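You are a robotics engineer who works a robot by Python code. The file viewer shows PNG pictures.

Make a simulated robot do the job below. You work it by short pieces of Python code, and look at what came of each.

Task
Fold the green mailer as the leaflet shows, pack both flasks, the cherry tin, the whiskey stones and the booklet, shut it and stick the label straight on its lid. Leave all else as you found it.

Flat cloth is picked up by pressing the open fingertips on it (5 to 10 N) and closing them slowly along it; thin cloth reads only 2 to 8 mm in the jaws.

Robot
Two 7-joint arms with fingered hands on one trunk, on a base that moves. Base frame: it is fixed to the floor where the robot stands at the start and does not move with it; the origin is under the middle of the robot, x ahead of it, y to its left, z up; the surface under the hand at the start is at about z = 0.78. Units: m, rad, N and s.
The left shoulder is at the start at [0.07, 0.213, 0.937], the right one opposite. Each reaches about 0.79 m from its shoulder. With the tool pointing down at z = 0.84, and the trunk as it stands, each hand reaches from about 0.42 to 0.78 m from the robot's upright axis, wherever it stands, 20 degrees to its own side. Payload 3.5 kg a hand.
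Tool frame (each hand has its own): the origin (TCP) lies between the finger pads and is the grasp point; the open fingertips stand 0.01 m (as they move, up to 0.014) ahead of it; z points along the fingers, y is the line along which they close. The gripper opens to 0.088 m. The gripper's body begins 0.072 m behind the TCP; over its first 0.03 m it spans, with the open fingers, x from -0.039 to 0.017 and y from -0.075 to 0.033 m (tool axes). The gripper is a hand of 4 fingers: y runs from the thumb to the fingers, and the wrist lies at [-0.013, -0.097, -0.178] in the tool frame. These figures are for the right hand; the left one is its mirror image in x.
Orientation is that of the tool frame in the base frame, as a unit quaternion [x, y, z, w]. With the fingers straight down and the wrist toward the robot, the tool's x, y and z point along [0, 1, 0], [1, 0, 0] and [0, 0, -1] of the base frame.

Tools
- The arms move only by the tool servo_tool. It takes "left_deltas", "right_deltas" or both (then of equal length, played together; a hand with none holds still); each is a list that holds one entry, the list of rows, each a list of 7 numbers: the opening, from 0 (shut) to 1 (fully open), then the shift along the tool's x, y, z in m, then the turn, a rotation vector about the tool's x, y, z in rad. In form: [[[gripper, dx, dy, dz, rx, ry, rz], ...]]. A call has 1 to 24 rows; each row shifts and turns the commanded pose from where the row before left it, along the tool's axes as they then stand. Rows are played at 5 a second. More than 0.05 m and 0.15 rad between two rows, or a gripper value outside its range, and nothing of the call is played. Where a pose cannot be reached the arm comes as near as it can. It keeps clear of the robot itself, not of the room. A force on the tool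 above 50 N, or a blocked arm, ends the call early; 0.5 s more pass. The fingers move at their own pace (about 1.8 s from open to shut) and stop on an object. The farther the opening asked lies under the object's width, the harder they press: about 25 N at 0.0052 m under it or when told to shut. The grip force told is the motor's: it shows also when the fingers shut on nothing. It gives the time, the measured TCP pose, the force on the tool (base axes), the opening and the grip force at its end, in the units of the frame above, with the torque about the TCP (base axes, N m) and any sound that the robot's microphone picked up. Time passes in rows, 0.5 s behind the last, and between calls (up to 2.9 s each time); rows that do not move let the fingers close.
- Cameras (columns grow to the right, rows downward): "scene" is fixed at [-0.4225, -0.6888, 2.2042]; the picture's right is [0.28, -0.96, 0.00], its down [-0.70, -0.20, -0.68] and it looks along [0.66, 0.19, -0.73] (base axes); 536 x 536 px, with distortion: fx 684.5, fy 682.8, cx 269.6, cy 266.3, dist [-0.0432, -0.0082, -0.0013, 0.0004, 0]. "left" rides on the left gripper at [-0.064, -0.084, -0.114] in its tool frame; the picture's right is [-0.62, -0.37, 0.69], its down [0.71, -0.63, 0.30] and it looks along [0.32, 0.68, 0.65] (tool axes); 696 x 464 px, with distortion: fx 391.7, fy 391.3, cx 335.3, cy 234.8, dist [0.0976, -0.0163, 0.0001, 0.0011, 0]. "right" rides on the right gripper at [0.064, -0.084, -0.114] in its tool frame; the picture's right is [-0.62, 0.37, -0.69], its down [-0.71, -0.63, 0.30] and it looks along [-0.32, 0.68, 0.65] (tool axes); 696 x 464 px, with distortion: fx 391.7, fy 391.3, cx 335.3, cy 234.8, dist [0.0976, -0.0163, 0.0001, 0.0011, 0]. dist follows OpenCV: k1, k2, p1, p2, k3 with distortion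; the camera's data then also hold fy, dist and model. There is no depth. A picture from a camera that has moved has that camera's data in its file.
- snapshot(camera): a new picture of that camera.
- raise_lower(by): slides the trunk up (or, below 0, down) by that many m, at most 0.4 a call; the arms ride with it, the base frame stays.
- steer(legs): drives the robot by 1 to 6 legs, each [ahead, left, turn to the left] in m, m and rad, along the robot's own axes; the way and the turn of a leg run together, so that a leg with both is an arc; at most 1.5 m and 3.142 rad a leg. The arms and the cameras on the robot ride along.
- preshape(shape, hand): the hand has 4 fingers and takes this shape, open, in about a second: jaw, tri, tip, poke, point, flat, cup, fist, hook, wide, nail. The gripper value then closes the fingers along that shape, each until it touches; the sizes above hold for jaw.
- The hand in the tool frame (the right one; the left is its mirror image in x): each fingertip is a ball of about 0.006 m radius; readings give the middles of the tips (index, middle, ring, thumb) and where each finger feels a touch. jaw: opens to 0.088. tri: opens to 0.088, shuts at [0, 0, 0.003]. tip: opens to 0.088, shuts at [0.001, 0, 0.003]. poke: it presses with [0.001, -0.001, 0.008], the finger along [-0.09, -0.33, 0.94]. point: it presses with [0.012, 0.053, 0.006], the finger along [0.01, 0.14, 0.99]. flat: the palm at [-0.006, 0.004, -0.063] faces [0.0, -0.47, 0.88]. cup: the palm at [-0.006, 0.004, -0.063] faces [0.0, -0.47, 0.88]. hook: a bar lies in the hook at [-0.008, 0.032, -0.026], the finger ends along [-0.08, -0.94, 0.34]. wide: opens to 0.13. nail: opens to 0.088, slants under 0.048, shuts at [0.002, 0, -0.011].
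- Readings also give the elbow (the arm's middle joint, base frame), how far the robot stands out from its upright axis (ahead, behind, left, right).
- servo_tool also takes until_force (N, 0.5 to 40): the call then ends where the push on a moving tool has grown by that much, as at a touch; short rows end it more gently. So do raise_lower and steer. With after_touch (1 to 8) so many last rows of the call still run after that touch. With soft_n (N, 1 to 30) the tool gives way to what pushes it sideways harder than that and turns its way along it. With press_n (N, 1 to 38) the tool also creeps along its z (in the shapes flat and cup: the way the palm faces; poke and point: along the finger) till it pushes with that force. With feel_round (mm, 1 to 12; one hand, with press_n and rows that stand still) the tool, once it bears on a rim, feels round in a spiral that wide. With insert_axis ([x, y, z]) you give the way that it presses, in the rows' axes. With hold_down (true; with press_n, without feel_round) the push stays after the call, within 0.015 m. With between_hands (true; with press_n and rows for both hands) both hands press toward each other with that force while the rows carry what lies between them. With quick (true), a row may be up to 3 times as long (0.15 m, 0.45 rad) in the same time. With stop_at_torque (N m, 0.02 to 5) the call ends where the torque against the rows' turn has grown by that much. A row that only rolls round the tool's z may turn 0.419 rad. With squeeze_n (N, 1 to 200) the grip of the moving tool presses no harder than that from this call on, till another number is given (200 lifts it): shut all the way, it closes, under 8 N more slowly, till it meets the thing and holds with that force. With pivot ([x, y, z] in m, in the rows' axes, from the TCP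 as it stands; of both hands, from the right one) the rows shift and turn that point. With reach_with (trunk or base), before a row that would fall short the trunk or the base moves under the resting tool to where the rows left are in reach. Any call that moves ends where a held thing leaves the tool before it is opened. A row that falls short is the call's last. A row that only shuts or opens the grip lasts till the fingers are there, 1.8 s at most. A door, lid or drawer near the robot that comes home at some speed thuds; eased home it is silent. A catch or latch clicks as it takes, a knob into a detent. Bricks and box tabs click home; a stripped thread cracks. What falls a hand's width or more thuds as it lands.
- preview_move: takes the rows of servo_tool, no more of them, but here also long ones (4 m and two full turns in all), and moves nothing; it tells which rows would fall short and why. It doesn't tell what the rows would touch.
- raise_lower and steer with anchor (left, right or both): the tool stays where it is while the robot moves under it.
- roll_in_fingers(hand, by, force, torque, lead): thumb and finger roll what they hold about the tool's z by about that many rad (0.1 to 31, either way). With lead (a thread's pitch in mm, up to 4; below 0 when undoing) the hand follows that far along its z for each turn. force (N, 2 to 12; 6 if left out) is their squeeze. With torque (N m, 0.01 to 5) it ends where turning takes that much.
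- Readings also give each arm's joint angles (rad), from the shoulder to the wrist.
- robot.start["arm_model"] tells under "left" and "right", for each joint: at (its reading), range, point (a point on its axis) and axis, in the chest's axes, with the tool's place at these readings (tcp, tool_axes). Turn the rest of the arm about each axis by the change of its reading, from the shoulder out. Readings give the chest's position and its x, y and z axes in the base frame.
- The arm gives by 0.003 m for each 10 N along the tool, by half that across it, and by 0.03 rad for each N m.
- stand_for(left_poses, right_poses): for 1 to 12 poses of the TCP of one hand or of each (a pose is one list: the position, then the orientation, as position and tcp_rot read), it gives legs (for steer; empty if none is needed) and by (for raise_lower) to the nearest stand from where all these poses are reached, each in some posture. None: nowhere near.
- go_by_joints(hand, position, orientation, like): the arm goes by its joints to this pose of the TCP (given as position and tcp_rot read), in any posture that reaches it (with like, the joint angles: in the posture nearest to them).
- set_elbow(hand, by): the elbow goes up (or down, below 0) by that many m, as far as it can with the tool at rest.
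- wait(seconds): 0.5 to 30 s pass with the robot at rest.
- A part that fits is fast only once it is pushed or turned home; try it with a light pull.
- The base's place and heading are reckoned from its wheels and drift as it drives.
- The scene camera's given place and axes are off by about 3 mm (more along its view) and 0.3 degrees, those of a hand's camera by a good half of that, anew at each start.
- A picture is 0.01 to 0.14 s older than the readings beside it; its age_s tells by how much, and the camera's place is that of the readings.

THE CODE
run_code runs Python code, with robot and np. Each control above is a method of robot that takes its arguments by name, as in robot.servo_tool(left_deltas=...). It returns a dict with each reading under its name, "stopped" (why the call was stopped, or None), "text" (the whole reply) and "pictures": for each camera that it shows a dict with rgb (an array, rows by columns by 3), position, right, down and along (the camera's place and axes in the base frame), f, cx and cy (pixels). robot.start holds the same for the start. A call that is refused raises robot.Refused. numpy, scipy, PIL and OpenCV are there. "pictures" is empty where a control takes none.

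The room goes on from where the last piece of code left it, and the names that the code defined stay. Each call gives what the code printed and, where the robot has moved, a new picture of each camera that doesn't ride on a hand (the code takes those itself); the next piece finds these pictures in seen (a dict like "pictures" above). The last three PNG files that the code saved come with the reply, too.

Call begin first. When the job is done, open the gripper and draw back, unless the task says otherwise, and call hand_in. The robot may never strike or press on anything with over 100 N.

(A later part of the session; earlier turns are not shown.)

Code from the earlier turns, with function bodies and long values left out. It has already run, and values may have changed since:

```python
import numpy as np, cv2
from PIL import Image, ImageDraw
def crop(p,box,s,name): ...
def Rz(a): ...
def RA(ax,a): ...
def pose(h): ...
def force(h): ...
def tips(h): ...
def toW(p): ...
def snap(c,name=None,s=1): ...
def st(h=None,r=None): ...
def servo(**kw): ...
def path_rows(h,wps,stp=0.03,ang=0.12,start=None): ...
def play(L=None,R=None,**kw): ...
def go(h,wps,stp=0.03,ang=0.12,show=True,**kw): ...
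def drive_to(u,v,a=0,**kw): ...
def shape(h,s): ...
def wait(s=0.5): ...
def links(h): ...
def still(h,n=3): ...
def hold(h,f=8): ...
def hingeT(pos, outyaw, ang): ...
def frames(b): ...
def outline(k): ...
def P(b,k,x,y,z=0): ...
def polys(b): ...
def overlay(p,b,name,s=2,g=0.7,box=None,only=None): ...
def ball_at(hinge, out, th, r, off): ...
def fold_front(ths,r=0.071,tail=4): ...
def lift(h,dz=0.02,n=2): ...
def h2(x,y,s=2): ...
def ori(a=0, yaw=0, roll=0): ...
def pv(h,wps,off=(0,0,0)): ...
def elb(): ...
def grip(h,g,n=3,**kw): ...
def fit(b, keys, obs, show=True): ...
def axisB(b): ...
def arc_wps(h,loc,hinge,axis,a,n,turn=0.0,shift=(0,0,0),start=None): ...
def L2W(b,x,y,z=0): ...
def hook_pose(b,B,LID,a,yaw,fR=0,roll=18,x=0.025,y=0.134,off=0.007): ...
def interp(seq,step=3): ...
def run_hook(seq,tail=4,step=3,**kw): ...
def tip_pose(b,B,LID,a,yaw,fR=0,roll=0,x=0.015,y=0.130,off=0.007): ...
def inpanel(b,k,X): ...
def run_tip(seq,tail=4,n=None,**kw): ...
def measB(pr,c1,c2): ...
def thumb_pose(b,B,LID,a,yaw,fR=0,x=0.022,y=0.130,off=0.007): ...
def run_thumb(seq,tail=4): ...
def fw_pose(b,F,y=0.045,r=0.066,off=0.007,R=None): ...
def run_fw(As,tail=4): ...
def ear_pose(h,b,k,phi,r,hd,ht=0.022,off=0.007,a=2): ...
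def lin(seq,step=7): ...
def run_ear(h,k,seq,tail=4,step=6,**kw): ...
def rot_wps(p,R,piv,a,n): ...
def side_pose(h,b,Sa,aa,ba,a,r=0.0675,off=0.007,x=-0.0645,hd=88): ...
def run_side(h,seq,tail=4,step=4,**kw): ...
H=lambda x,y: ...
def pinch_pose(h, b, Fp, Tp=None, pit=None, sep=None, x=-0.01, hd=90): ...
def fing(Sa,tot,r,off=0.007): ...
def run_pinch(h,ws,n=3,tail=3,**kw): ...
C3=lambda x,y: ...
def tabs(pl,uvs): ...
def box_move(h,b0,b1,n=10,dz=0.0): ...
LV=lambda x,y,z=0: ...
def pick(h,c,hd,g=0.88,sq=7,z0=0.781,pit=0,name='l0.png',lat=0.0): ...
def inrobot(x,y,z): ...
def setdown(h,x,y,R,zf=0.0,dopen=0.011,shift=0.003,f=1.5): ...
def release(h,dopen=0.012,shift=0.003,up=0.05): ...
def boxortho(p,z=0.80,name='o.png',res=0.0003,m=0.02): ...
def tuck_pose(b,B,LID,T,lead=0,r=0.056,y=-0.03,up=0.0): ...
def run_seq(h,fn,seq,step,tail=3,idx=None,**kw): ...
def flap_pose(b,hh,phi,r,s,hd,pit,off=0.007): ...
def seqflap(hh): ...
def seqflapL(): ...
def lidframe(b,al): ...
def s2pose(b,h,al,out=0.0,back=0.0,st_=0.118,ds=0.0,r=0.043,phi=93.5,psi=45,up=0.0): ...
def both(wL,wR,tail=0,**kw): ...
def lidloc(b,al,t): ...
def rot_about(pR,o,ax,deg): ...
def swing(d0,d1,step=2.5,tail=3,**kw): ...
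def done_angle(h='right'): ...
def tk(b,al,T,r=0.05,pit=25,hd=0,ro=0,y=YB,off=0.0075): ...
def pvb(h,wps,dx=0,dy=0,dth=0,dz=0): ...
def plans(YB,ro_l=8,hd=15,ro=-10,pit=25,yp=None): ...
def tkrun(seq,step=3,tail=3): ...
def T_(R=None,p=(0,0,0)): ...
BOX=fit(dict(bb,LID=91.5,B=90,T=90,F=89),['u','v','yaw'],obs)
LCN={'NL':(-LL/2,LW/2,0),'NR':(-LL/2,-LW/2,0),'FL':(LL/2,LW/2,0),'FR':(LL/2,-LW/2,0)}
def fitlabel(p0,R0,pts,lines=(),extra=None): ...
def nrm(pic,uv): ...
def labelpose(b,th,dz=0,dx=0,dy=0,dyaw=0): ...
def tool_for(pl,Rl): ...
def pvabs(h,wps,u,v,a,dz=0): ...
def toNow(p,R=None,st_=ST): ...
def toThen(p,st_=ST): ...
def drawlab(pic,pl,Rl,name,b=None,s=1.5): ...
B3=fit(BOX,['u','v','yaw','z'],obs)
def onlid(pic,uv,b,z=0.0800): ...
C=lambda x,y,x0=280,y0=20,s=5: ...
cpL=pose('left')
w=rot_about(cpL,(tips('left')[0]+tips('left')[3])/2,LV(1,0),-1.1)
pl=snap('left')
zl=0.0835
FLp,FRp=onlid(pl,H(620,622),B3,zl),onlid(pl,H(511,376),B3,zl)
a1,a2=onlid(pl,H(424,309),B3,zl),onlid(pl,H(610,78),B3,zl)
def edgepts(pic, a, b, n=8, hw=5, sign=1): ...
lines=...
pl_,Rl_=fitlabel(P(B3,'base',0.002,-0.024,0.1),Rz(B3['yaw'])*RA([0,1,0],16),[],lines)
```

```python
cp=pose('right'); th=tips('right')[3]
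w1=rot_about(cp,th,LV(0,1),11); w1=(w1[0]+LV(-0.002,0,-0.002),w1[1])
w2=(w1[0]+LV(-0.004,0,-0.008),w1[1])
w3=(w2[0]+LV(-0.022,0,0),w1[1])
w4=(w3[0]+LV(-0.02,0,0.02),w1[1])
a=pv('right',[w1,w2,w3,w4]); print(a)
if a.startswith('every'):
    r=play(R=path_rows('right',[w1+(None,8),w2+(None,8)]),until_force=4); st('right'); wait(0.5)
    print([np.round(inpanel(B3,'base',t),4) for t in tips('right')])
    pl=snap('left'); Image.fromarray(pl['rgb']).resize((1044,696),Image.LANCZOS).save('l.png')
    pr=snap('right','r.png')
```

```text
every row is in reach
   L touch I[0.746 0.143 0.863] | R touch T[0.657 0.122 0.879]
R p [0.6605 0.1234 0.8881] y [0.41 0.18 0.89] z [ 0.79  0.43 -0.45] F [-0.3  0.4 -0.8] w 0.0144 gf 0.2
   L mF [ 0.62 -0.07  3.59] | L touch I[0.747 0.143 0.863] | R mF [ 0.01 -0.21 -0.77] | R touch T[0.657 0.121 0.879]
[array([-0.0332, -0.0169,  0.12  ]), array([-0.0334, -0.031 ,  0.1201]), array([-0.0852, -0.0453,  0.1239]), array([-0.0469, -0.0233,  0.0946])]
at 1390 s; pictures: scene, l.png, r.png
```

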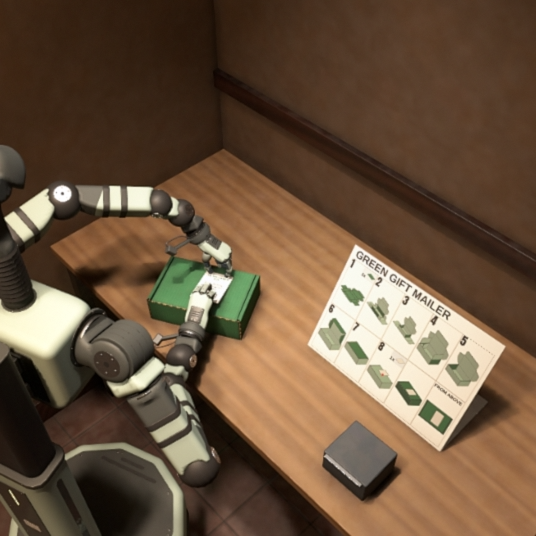

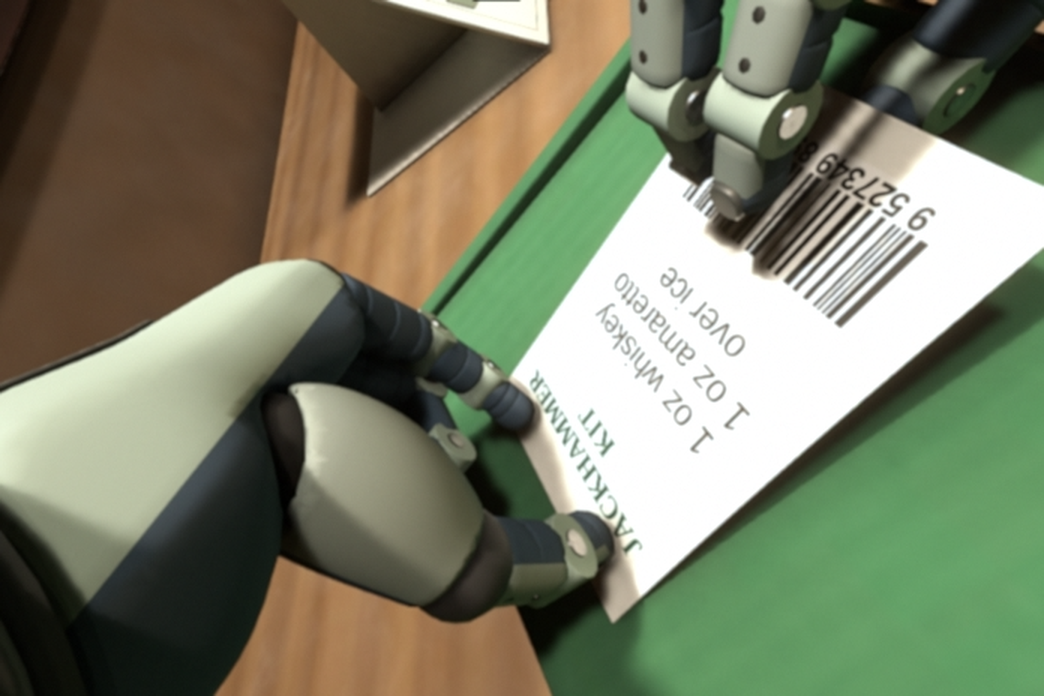

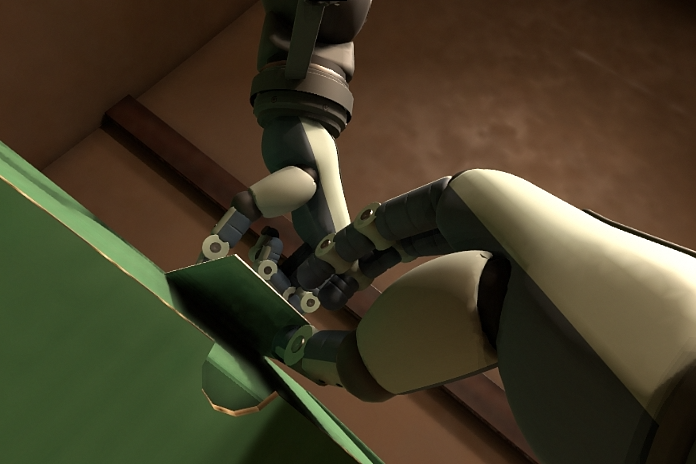

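```python
lines=[(pl,'NL','FL',q) for q in edgepts(pl,H(650,590),H(1030,262),5)]+[(pl,'NR','FR',q) for q in edgepts(pl,H(655,173),H(520,363),4)]+[(pl,'NL','NR',q) for q in edgepts(pl,H(955,143),H(1035,180),3)]+[(pl,'FL','FR',q) for q in edgepts(pl,H(532,452),H(558,502),2,3)]
pl_,Rl_=fitlabel(P(B3,'base',0.002,-0.024,0.09),Rz(B3['yaw'])*RA([0,1,0],10),[(pl,'FL',H(613,623))],lines)
e=(Rz(-B3['yaw'])*Rl_).as_euler('ZYX',degrees=True); print(np.round(e,2),np.round(inpanel(B3,'base',pl_),4))
if abs(e[0]+0.7)<2:
    r=play(R=path_rows('right',[w3+(None,16)]),until_force=4); st('right'); wait(1)
    pl=snap('left'); Image.fromarray(pl['rgb']).resize((1044,696),Image.LANCZOS).save('l.png')
    pr=snap('right','r.png')
```

```text
res [ 0.2 -0.3 -0.  -0.1 -0.  -0.   0.2 -0.3  0.   0.2  0.4 -0.  -0.  -0.   0.2  0.5]
[-1.75 10.78 -0.35] [-0.0005 -0.0219  0.0913]
   L touch I[0.747 0.145 0.861]
R p [0.6424 0.1136 0.8903] y [0.41 0.18 0.89] z [ 0.79  0.43 -0.45] F [-0.2  0.2 -0.1] w 0.0138 gf 0.1
   L mF [-0.11  0.56  4.39] | L touch I[0.746 0.145 0.86 ] | R mF [-0.01 -0.01  0.35]
at 1395 s; pictures: scene, l.png, r.png
```

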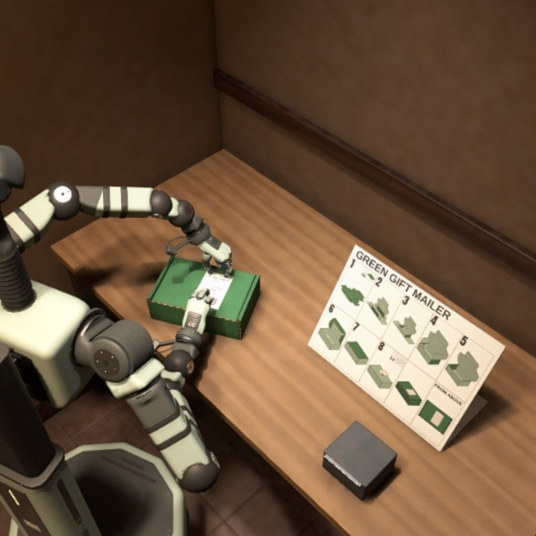

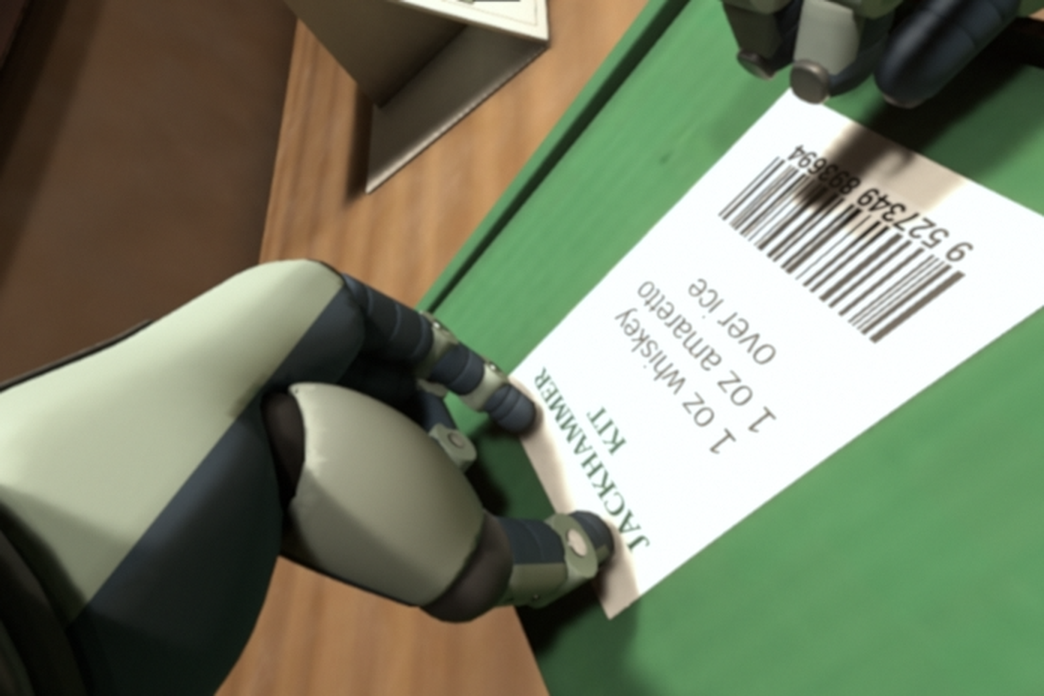

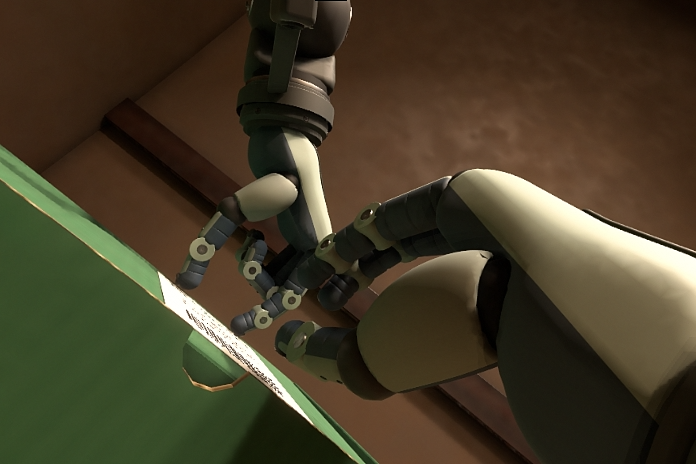

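```python
go('right',[w4],stp=0.01)
w5=(w4[0]+LV(0.0,-0.14,0.04),w4[1]); a=pv('right',[w5]); print(a)
if a.startswith('every'): go('right',[w5],stp=0.02)
pL,RL=pose('left')
go('left',[(pL+[0,0,0.012],RL)],stp=0.003)
wv=(P(B3,'base',0.05,0.10,0.17),ori(-10,B3['yaw']-90))
w=[(pose('left')[0]+[0,0,0.03],RL),wv]
a=pv('left',w); print(a)
if a.startswith('every'):
    go('left',w); wait(0.5); elb()
    plF=snap('left'); Image.fromarray(plF['rgb']).resize((1044,696),Image.LANCZOS).save('l.png')
print(links('right')[-4:])
```

```text
L touch I[0.747 0.145 0.862]
R p [0.624  0.1016 0.9074] y [0.41 0.18 0.89] z [ 0.78  0.43 -0.45] F [-0.  -0.9  0.4] w 0.0137 gf 0.1
every row is in reach
   L touch I[0.747 0.144 0.863]
R p [ 0.6909 -0.02    0.9483] y [0.41 0.17 0.89] z [ 0.78  0.43 -0.45] F [ 0.1 -0.   0.1] w 0.0137 gf 0.1
L p [0.7374 0.165  0.8822] y [ 0.47 -0.88 -0.02] z [-0.01  0.02 -1.  ] F [-0.6  0.3  0.1] w 0.0308 gf 0.1
every row is in reach
L p [0.685  0.2742 0.9456] y [ 0.47 -0.87 -0.17] z [-0.08  0.15 -0.99] F [ 0.2 -0.2 -0.3] w 0.0307 gf 0.0
   L mF [-0.02  0.03 -0.15] | R mF [ 0.04 -0.07  0.13]
elbows [0.43  0.47  1.236] [ 0.401 -0.314  1.077]
[[ 0.4001 -0.3156  1.0748]
 [ 0.4522 -0.1582  0.925 ]
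 [ 0.5145 -0.1244  0.9396]
 [ 0.5627 -0.0999  0.9494]]
at 1401 s; pictures: scene, l.png
```

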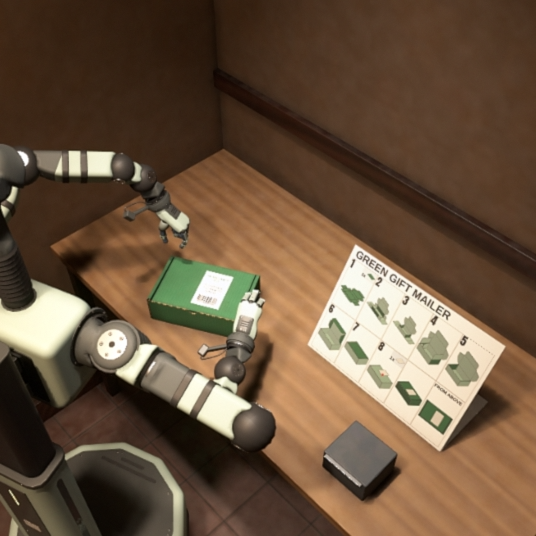

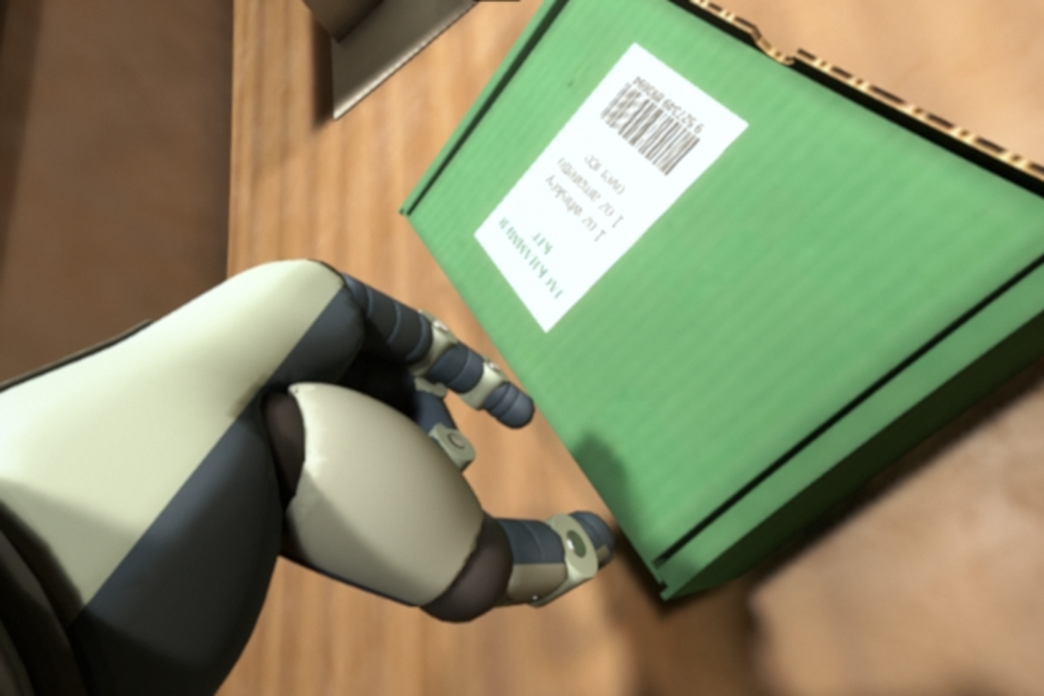

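```python
def lidplane(pic,uv,b=B3,z0=0.0835,sl=np.tan(np.radians(1.5))):
    X=onlid(pic,uv,b,z0)
    for _ in range(3): X=onlid(pic,uv,b,z0-(0.083-X[0])*sl)
    return X
def ang(pts,axis):
    q=np.array([lidplane(plF,u) for u in pts])
    if axis=='x': k=np.polyfit(q[:,0],q[:,1],1); return round(np.degrees(np.arctan(k[0])),2),round(np.polyval(k,0),4)
    k=np.polyfit(q[:,1],q[:,0],1); return round(-np.degrees(np.arctan(k[0])),2),round(np.polyval(k,-0.024),4)
print('label L',ang(edgepts(plF,H(556,322),H(738,134),10,3),'x'),'R',ang(edgepts(plF,H(483,226),H(626,53),10,3),'x'))
print('label far',ang(edgepts(plF,H(480,243),H(541,324),8,3),'y'),'near',ang(edgepts(plF,H(643,49),H(739,118),8,3),'y'))
print('lid back',ang(edgepts(plF,H(420,232),H(510,366),8,3)+edgepts(plF,H(545,417),H(570,454),3,3),'y'))
print('lid left',ang(edgepts(plF,H(672,549),H(1030,261),10,2),'x'),'lid right',ang(edgepts(plF,H(420,203),H(560,12),10,2),'x'))
BOXs=dict(BOX); BOX=dict(B3); boxortho(plF,z=B3['z']+0.0815,name='o.png'); BOX=BOXs
```

```text
label L (np.float64(-1.82), np.float64(0.0184)) R (np.float64(-1.89), np.float64(-0.0577))
label far (np.float64(-1.73), np.float64(0.0544)) near (np.float64(-1.81), np.float64(-0.0592))
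lid back (np.float64(-0.31), np.float64(0.0795))
lid left (np.float64(0.23), np.float64(0.1191)) lid right (np.float64(-0.35), np.float64(-0.1097))
at 1401 s; pictures: o.png
```

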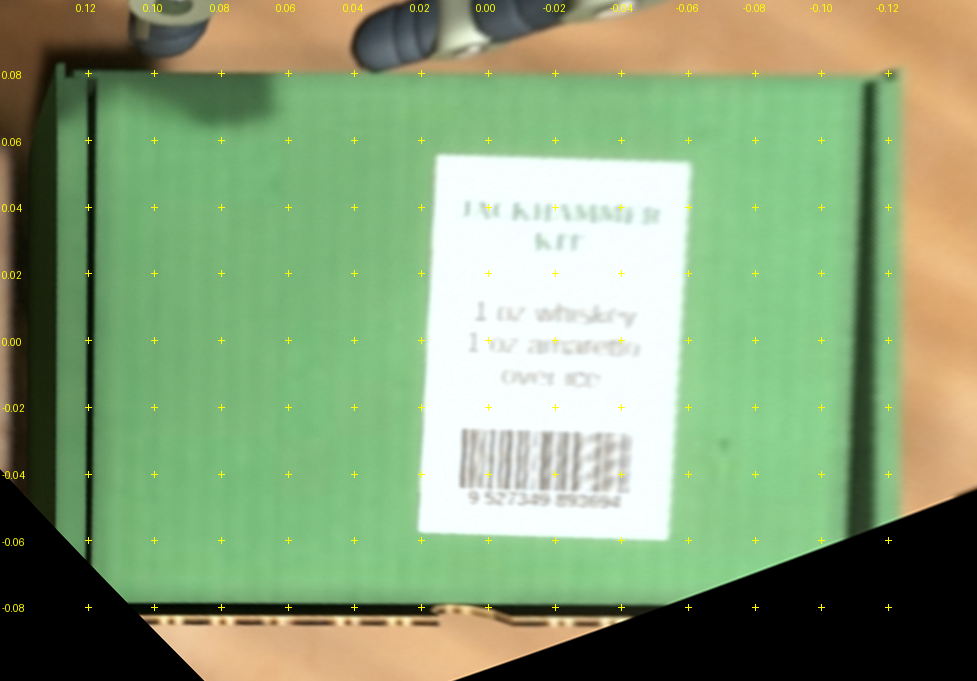

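```python
LCen=np.array([-0.0024,-0.0197]); RD=ori(0,B3['yaw']-80)
def labpt(x,y,z):
    q=Rz(-1.8).apply([x,y,0]); X=P(B3,'base',LCen[0]+q[0],LCen[1]+q[1],0); X[2]=z; return X
def dab(x,y,f=10):
    go('left',[(labpt(x,y,0.879),RD)],stp=0.015,show=False)
    r=servo(left_deltas=[still('left',10)],press_n=f)
    t=tips('left'); F=force('left')
    p_,R_=pose('left'); go('left',[(np.r_[p_[:2],0.879],R_)],stp=0.005,show=False)
    if pose('left')[0][2]<0.876: go('left',[(np.r_[p_[:2],0.879],R_)],stp=0.005,show=False)
    print((x,y),'at',np.round(inpanel(B3,'base',(t[0]+t[3])/2)[:2]-LCen,3),'z',round(p_[2],4),'F',np.round(F,1))
a=pv('left',[(labpt(0,0,0.90),RD)]+[(labpt(x,y,0.865),RD) for x in(-0.05,0.05) for y in(-0.03,0.03)]); print(a)
if a.startswith('every'):
    grip('left',0.0,8,squeeze_n=12)
    go('left',[(labpt(0,0,0.90),RD)])
    dab(0,0); dab(-0.024,0); dab(0.024,0)
    pl=snap('left','l.png')
```

```text
every row is in reach
   L mF [-0.02  0.05 -0.09] | R mF [-0.06 -0.04  0.07]
L p [0.6855 0.2744 0.946 ] y [ 0.47 -0.87 -0.17] z [-0.08  0.15 -0.99] F [0.  0.  0.8] w 0.0002 gf 12.2
L p [0.6917 0.1449 0.9026] y [ 0.61 -0.79  0.  ] z [ 0.  0. -1.] F [ 0.4  0.9 -0.5] w 0.0002 gf 12.1
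   L mF [-1.8   0.97  7.6 ] | R mF [-0.06  0.14  0.05]
(0, 0) at [-0.     0.003] z 0.8693 F [-2.7  1.8  9.1]
   L mF [-1.35  0.7   7.04] | R mF [ 0.17  0.22 -0.02]
(-0.024, 0) at [-0.025  0.004] z 0.8698 F [-2.   1.7 10.3]
   L mF [-1.15  1.11  7.6 ] | L touch T[0.712 0.16  0.863] | R mF [-0.12 -0.21 -0.04]
(0.024, 0) at [0.024 0.002] z 0.8693 F [-1.6  1.7 11. ]
at 1420 s; pictures: scene, l.png
```

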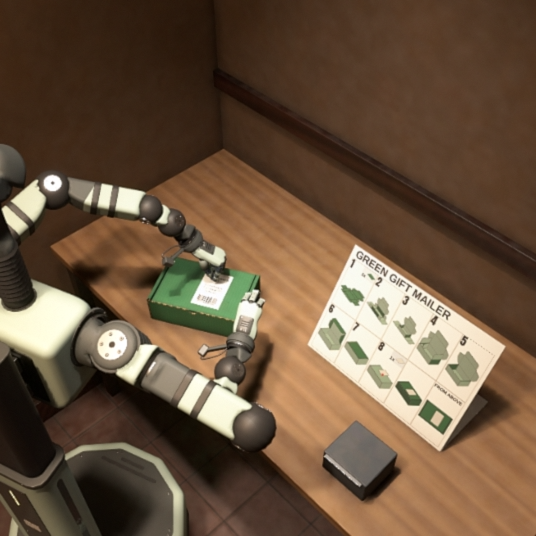

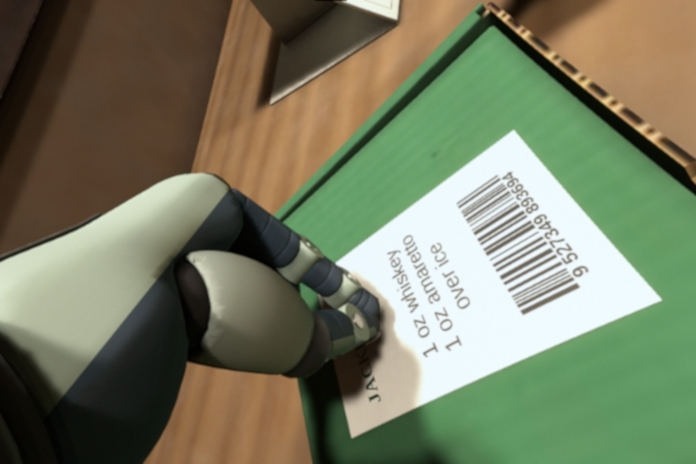

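```python
for x,y in [(0.047,-0.004),(0.047,0.021),(0.024,0.021),(0,0.021),(-0.024,0.021),(-0.046,0.021),(-0.046,-0.004),(-0.046,-0.031),(-0.024,-0.031),(0,-0.031),(0.024,-0.031),(0.047,-0.031)]:
    dab(x,y,9)
w=[(pose('left')[0]+[0,0,0.03],RD),wv]
go('left',w); wait(0.5)
plF=snap('left'); Image.fromarray(plF['rgb']).resize((1044,696),Image.LANCZOS).save('l.png')
BOXs=dict(BOX); BOX=dict(B3); boxortho(plF,z=B3['z']+0.0815,name='o.png'); BOX=BOXs
```

```text
L mF [-1.42  1.27  6.46] | R mF [-0.05  0.02  0.21]
(0.047, -0.004) at [ 0.049 -0.004] z 0.8719 F [-2.2  1.5  9. ]
   L mF [-1.79  1.02  6.36] | R mF [-0.03  0.03  0.15]
(0.047, 0.021) at [0.048 0.021] z 0.8713 F [-2.6  2.6  9.3]
   L mF [-1.14  0.49  6.32] | R mF [ 0.07  0.03 -0.23]
(0.024, 0.021) at [0.027 0.024] z 0.8696 F [-2.3 -0.1  7.8]
   L mF [-1.28  1.02  6.6 ] | L touch T[0.682 0.169 0.862] | R mF [ 0.07 -0.05 -0.02]
(0, 0.021) at [0.001 0.021] z 0.8701 F [0.3 1.1 8.4]
   L mF [-1.42  0.74  5.86] | L touch T[0.665 0.153 0.862] | R mF [-0.01 -0.01  0.22]
(-0.024, 0.021) at [-0.022  0.02 ] z 0.8668 F [-1.4 -0.4 11.1]
   L mF [-0.79  0.74  6.04] | L touch T[0.644 0.145 0.861] | R mF [-0.1   0.03 -0.02]
(-0.046, 0.021) at [-0.045  0.023] z 0.8672 F [-1.6  1.6  9. ]
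   L mF [-0.9   1.14  6.27] | L touch T[0.654 0.124 0.861] | R mF [-0.08  0.01 -0.07]
(-0.046, -0.004) at [-0.045 -0.001] z 0.8681 F [-1.3  1.9  9.3]
   L mF [-0.97  1.29  6.02] | L touch T[0.666 0.102 0.863] | R mF [0.08 0.06 0.26]
(-0.046, -0.031) at [-0.046 -0.027] z 0.8684 F [-1.8  2.   9. ]
   L mF [-1.06  1.25  6.19] | L touch T[0.687 0.111 0.863] | R mF [ 0.07 -0.08 -0.09]
(-0.024, -0.031) at [-0.023 -0.028] z 0.8688 F [-1.7  1.5  9.6]
   L mF [-1.09  0.96  5.91] | L touch T[0.709 0.118 0.863] | R mF [-0.06  0.16 -0.06]
(0, -0.031) at [ 0.001 -0.034] z 0.8701 F [-2.3  1.5  9.4]
   L mF [-0.96  0.49  6.24] | L touch T[0.731 0.134 0.865] | R mF [ 0.02  0.03 -0.03]
(0.024, -0.031) at [ 0.027 -0.031] z 0.8701 F [-2.1  1.4  8.9]
   L mF [-1.3   0.52  6.07] | L touch T[0.748 0.145 0.865] | R mF [-0.07 -0.18 -0.17]
(0.047, -0.031) at [ 0.047 -0.029] z 0.8707 F [-2.1 -0.7  8. ]
L p [0.6785 0.277  0.9457] y [ 0.47 -0.87 -0.17] z [-0.09  0.15 -0.98] F [ 0.4 -0.6  0. ] w 0.0002 gf 11.4
   L mF [-0.22 -0.44  0.41] | R mF [-0.16 -0.32 -0.18]
at 1488 s; pictures: scene, l.png, o.png
```

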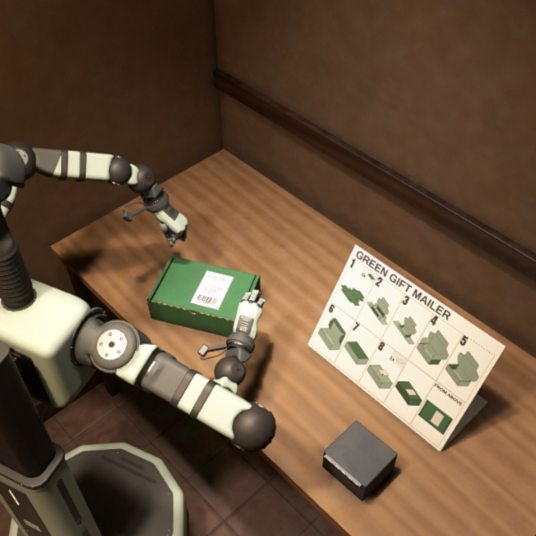

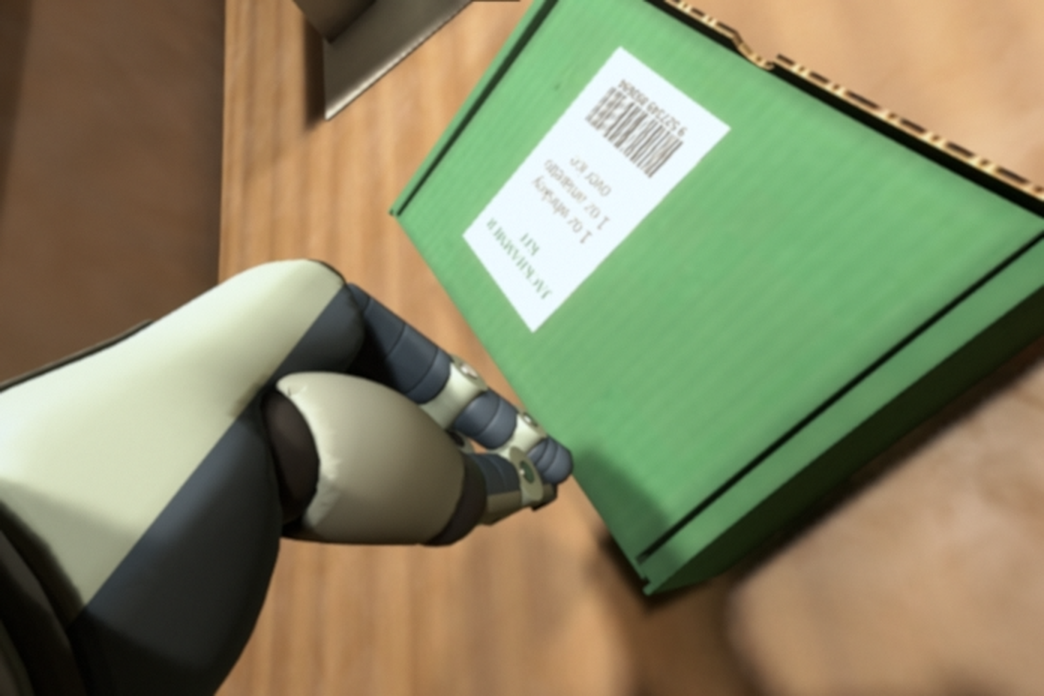

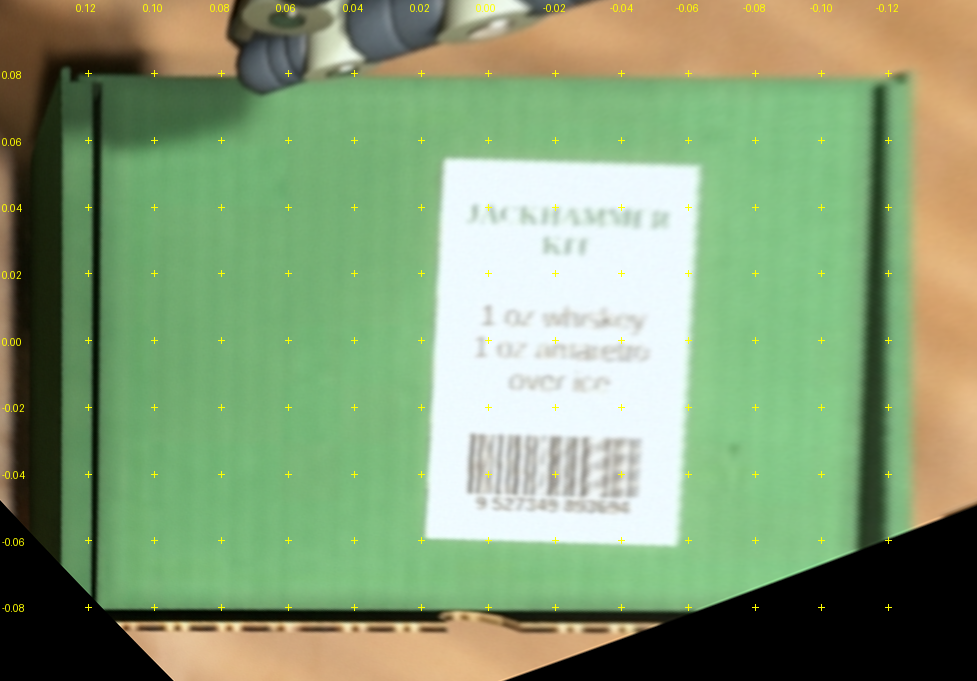

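```python
go('left',[(labpt(-0.04,0.0,0.90),RD),(labpt(-0.04,0.0,0.876),RD)],stp=0.02)
servo(left_deltas=[still('left',10)],press_n=2); st('left')
pA_=snap('left')
p_,R_=pose('left'); d=R_.inv().apply(LV(0,-0.001,0))
r=servo(left_deltas=[[[0.0,d[0],d[1],0,0,0,0]]*8+still('left',2)],press_n=2); st('left')
pB_=snap('left')
p_,R_=pose('left'); go('left',[(p_+[0,0,0.012],R_)],stp=0.004); 
go('left',[(pose('left')[0]+[0,0,0.03],RD),wv]); wait(0.5)
plG=snap('left')
BOXs=dict(BOX); BOX=dict(B3); boxortho(plG,z=B3['z']+0.0815,name='o.png'); BOX=BOXs
Image.fromarray(np.concatenate([pA_['rgb'],pB_['rgb']],1)).save('l.png')
```

```text
L p [0.6598 0.1266 0.8768] y [ 0.62 -0.79 -0.  ] z [ 0.  0. -1.] F [ 0.6 -0.   0.6] w 0.0002 gf 11.8
   L mF [-0.08  0.03  0.03] | R mF [-0.1  -0.06  0.16]
L p [0.6597 0.1258 0.8685] y [ 0.62 -0.79  0.  ] z [ 0.  0. -1.] F [-1.2  0.8  1.3] w 0.0002 gf 11.8
   L mF [-0.18  0.27  2.26] | R mF [ 0.07  0.17 -0.08]
L p [0.6639 0.1194 0.868 ] y [ 0.62 -0.79 -0.  ] z [ 0.  0. -1.] F [-1.7  0.4  2.5] w 0.0002 gf 12.0
L p [0.6617 0.1193 0.8793] y [ 0.62 -0.79 -0.  ] z [ 0.  0. -1.] F [0.6 0.1 0.9] w 0.0002 gf 12.3
L p [0.6867 0.2771 0.9499] y [ 0.47 -0.87 -0.18] z [-0.08  0.15 -0.98] F [-0.5  0.4  0. ] w 0.0002 gf 11.4
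   L mF [-0.07 -0.06 -0.03] | R mF [ 0.18 -0.02 -0.25]
at 1504 s; pictures: scene, o.png, l.png
```

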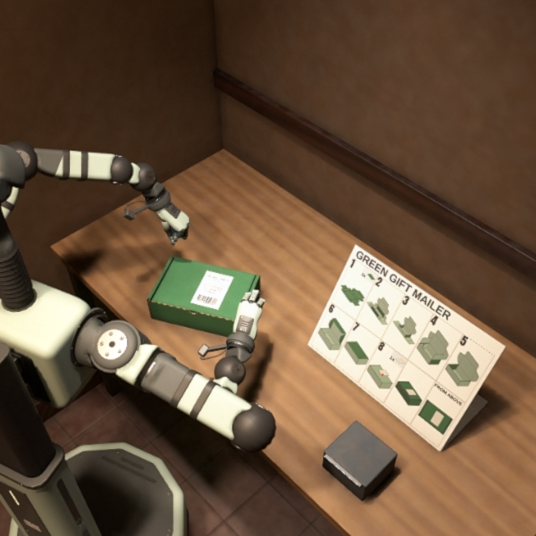

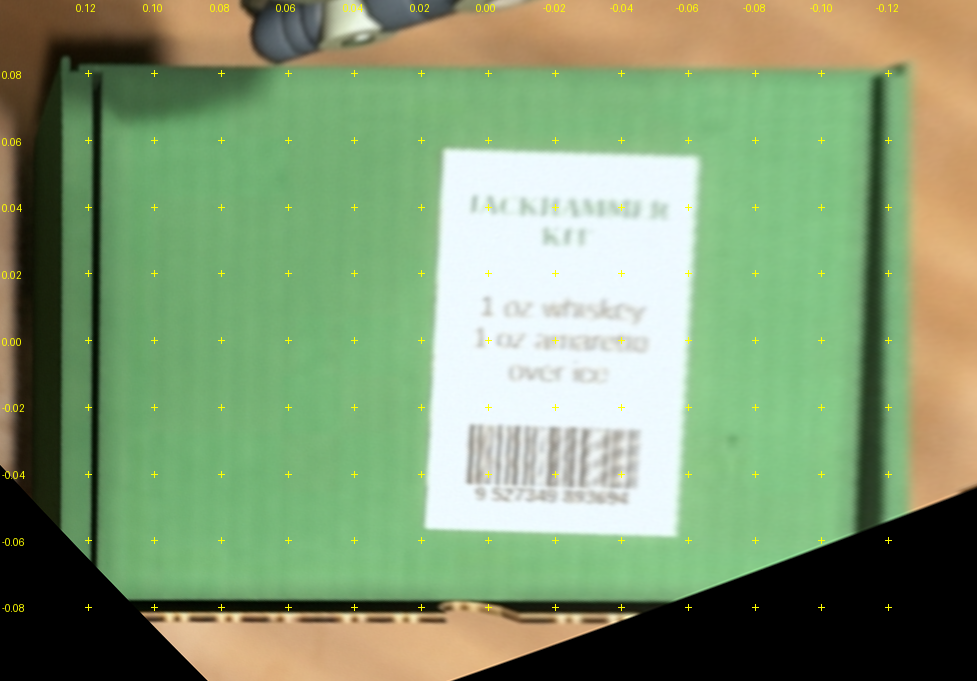

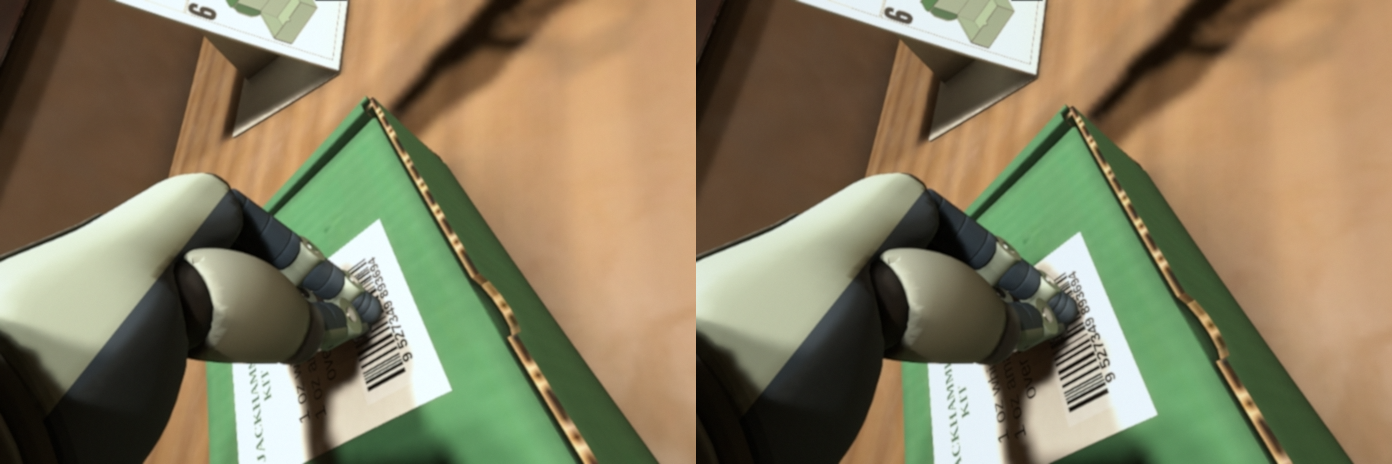

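```python
def rub(y,x0,x1,f=4):
    go('left',[(labpt(x0,y,0.882),RD),(labpt(x0,y,0.874),RD)],stp=0.02,show=False)
    servo(left_deltas=[still('left',7)],press_n=f)
    p_,R_=pose('left'); n=int(np.ceil(abs(x1-x0)/0.005)); d=R_.inv().apply(labpt(x1,y,0)-labpt(x0,y,0))/n
    servo(left_deltas=[[[0.0,d[0],d[1],0,0,0,0]]*n],press_n=f); st('left')
    p_,R_=pose('left'); go('left',[(p_+[0,0,0.012],R_)],stp=0.005,show=False)
sc0=snap('scene')
go('left',[(labpt(-0.046,-0.004,0.90),RD)])
rub(-0.004,-0.046,-0.02)
sc1=snap('scene')
a=Image.fromarray(sc0['rgb']).crop((135,235,285,350)).resize((600,460),Image.LANCZOS); b=Image.fromarray(sc1['rgb']).crop((135,235,285,350)).resize((600,460),Image.LANCZOS)
Image.fromarray(np.concatenate([np.array(a),np.array(b)],1)).save('s.png')
```

```text
L p [0.651  0.1216 0.8986] y [ 0.62 -0.79  0.  ] z [ 0. -0. -1.] F [-0.8  0.9 -0.3] w 0.0002 gf 12.0
   L mF [0.15 0.31 1.77] | L touch T[0.655 0.123 0.863] | R mF [-0.1  -0.21 -0.19]
L p [0.6767 0.1304 0.87  ] y [ 0.62 -0.79  0.  ] z [ 0. -0. -1.] F [-2.2 -1.   3.8] w 0.0002 gf 12.7
at 1516 s; pictures: scene, s.png
```

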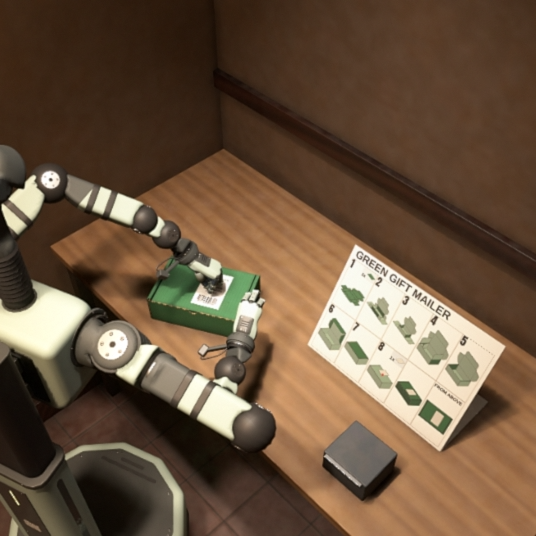

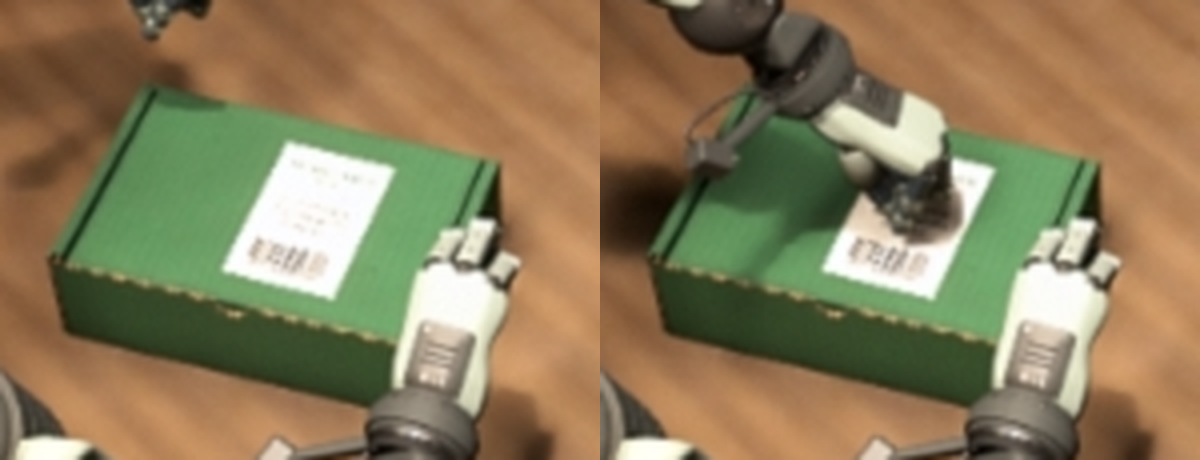

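```python
for y in (-0.012,0.005,0.021,-0.029):
    rub(y,-0.048,0.047,5)
go('left',[(pose('left')[0]+[0,0,0.03],RD),wv]); wait(0.5)
plF=snap('left'); Image.fromarray(plF['rgb']).resize((1044,696),Image.LANCZOS).save('l.png')
BOXs=dict(BOX); BOX=dict(B3); boxortho(plF,z=B3['z']+0.0815,name='o.png'); BOX=BOXs
```

```text
L mF [-0.18  0.14  2.53] | L touch T[0.656 0.116 0.863] | R mF [-0.07 -0.13  0.1 ]
L p [0.74   0.1545 0.8709] y [ 0.62 -0.79  0.  ] z [ 0. -0. -1.] F [-1.3 -1.2  5.2] w 0.0002 gf 11.9
   L mF [0.01 0.54 2.77] | L touch T[0.647 0.133 0.861] | R mF [0.06 0.05 0.06]
L p [0.732  0.1711 0.8702] y [ 0.62 -0.79 -0.  ] z [-0.  0. -1.] F [-1.8 -0.3  5.6] w 0.0002 gf 11.5
   L mF [-0.17  0.48  1.89] | L touch T[0.642 0.146 0.861] | R mF [-0.18  0.15  0.  ]
L p [0.7258 0.1837 0.8716] y [ 0.62 -0.79  0.  ] z [ 0. -0. -1.] F [-2.  -0.7  5.1] w 0.0002 gf 11.4
   L mF [-0.06  0.69  3.18] | L touch T[0.662 0.101 0.863] | R mF [-0.06 -0.14  0.01]
   L touch T[0.746 0.143 0.865]
L p [0.7469 0.1395 0.8713] y [ 0.62 -0.79  0.  ] z [ 0. -0. -1.] F [-3.1 -0.5  6.4] w 0.0002 gf 12.2
L p [0.6829 0.2745 0.9479] y [ 0.47 -0.87 -0.17] z [-0.08  0.15 -0.99] F [ 0.   0.1 -0.3] w 0.0002 gf 11.8
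   L mF [-0.06  0.09  0.32] | R mF [0.41 0.05 0.  ]
at 1560 s; pictures: scene, l.png, o.png
```

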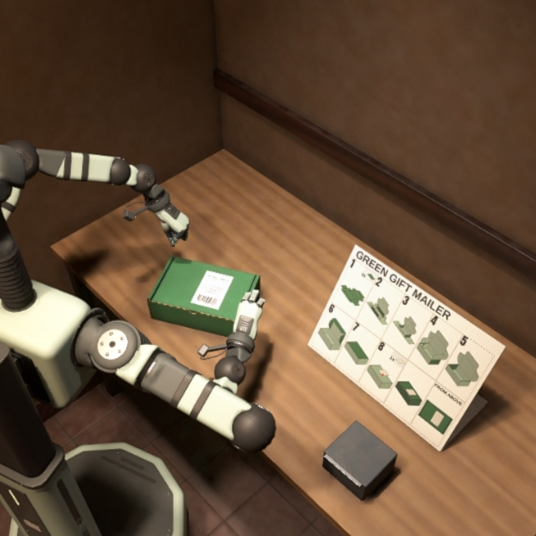

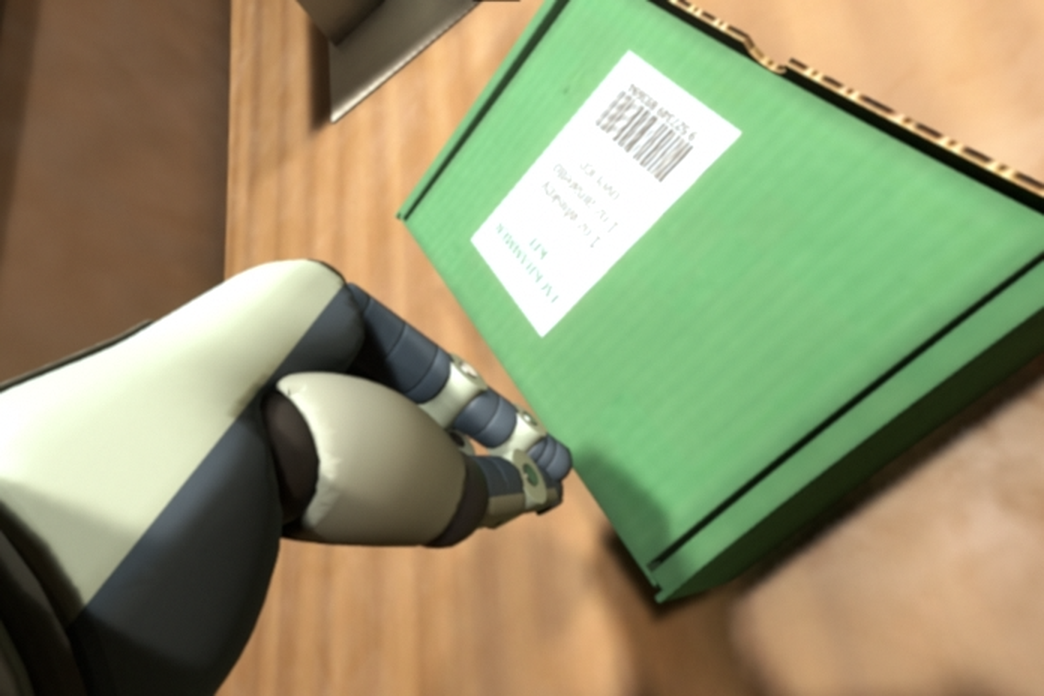

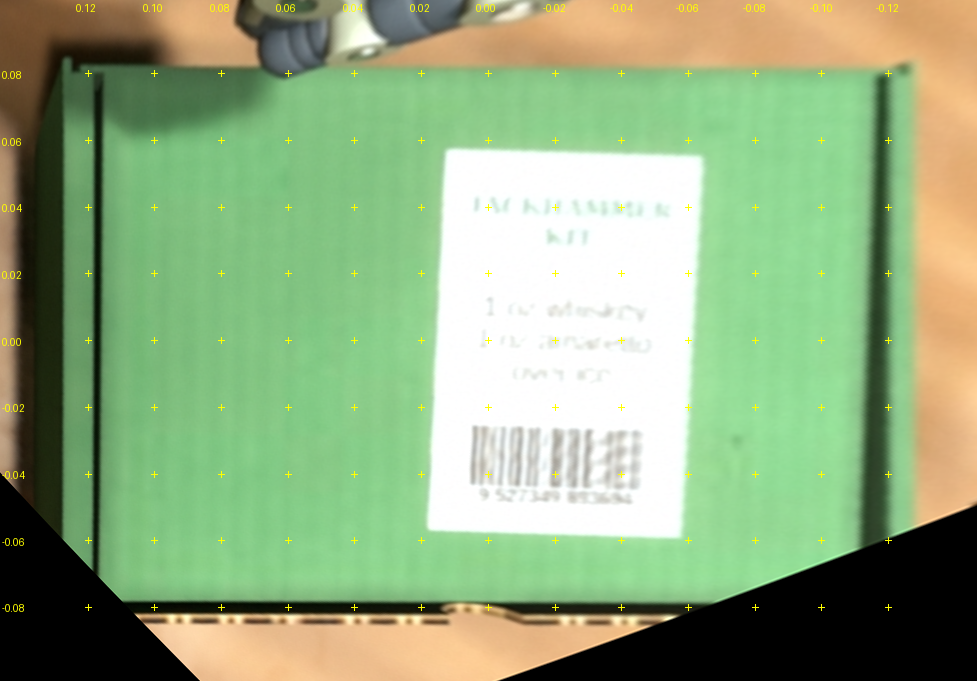

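```python
pL,RL=pose('left'); go('left',[(pL+[0,0,0.04],RL)])
shape('left','jaw'); shape('right','jaw')
drive_to(0.02,0.05,15)
wait(5); st('left'); st('right'); elb()
sc=snap('scene'); s0=robot.start['pictures']['scene']
A=Image.fromarray(s0['rgb']).resize((804,804),Image.LANCZOS); B=Image.fromarray(sc['rgb']).resize((804,804),Image.LANCZOS)
Image.fromarray(np.concatenate([np.array(A),np.array(B)],1)).save('cmp.png')
Image.blend(Image.fromarray(s0['rgb']),Image.fromarray(sc['rgb']),0.5).crop((280,220,536,536)).resize((768,948),Image.LANCZOS).save('bl.png')
crop(sc,(135,240,285,350),6,'s.png')
```

```text
L p [0.6819 0.2756 0.9882] y [ 0.47 -0.87 -0.17] z [-0.08  0.15 -0.99] F [-0.3 -0.4 -1.2] w 0.0002 gf 12.2
base [ 0.0131  0.0513 14.6291]
   L mF [-0.06 -0.01 -0.04] | R mF [-0.04 -0.07  0.12]
L p [0.5228 0.1355 0.9872] y [ 0.39 -0.91 -0.17] z [-0.07  0.15 -0.99] F [ 0.3 -0.9 -0.8] w 0.0856 gf 0.0
R p [ 0.5051 -0.159   0.9482] y [0.43 0.13 0.89] z [ 0.82  0.35 -0.45] F [ 0.   0.  -0.1] w 0.0853 gf 0.1
elbows [0.262 0.316 1.296] [ 0.184 -0.425  1.077]
at 1573 s; pictures: scene, cmp.png, bl.png, s.png
```

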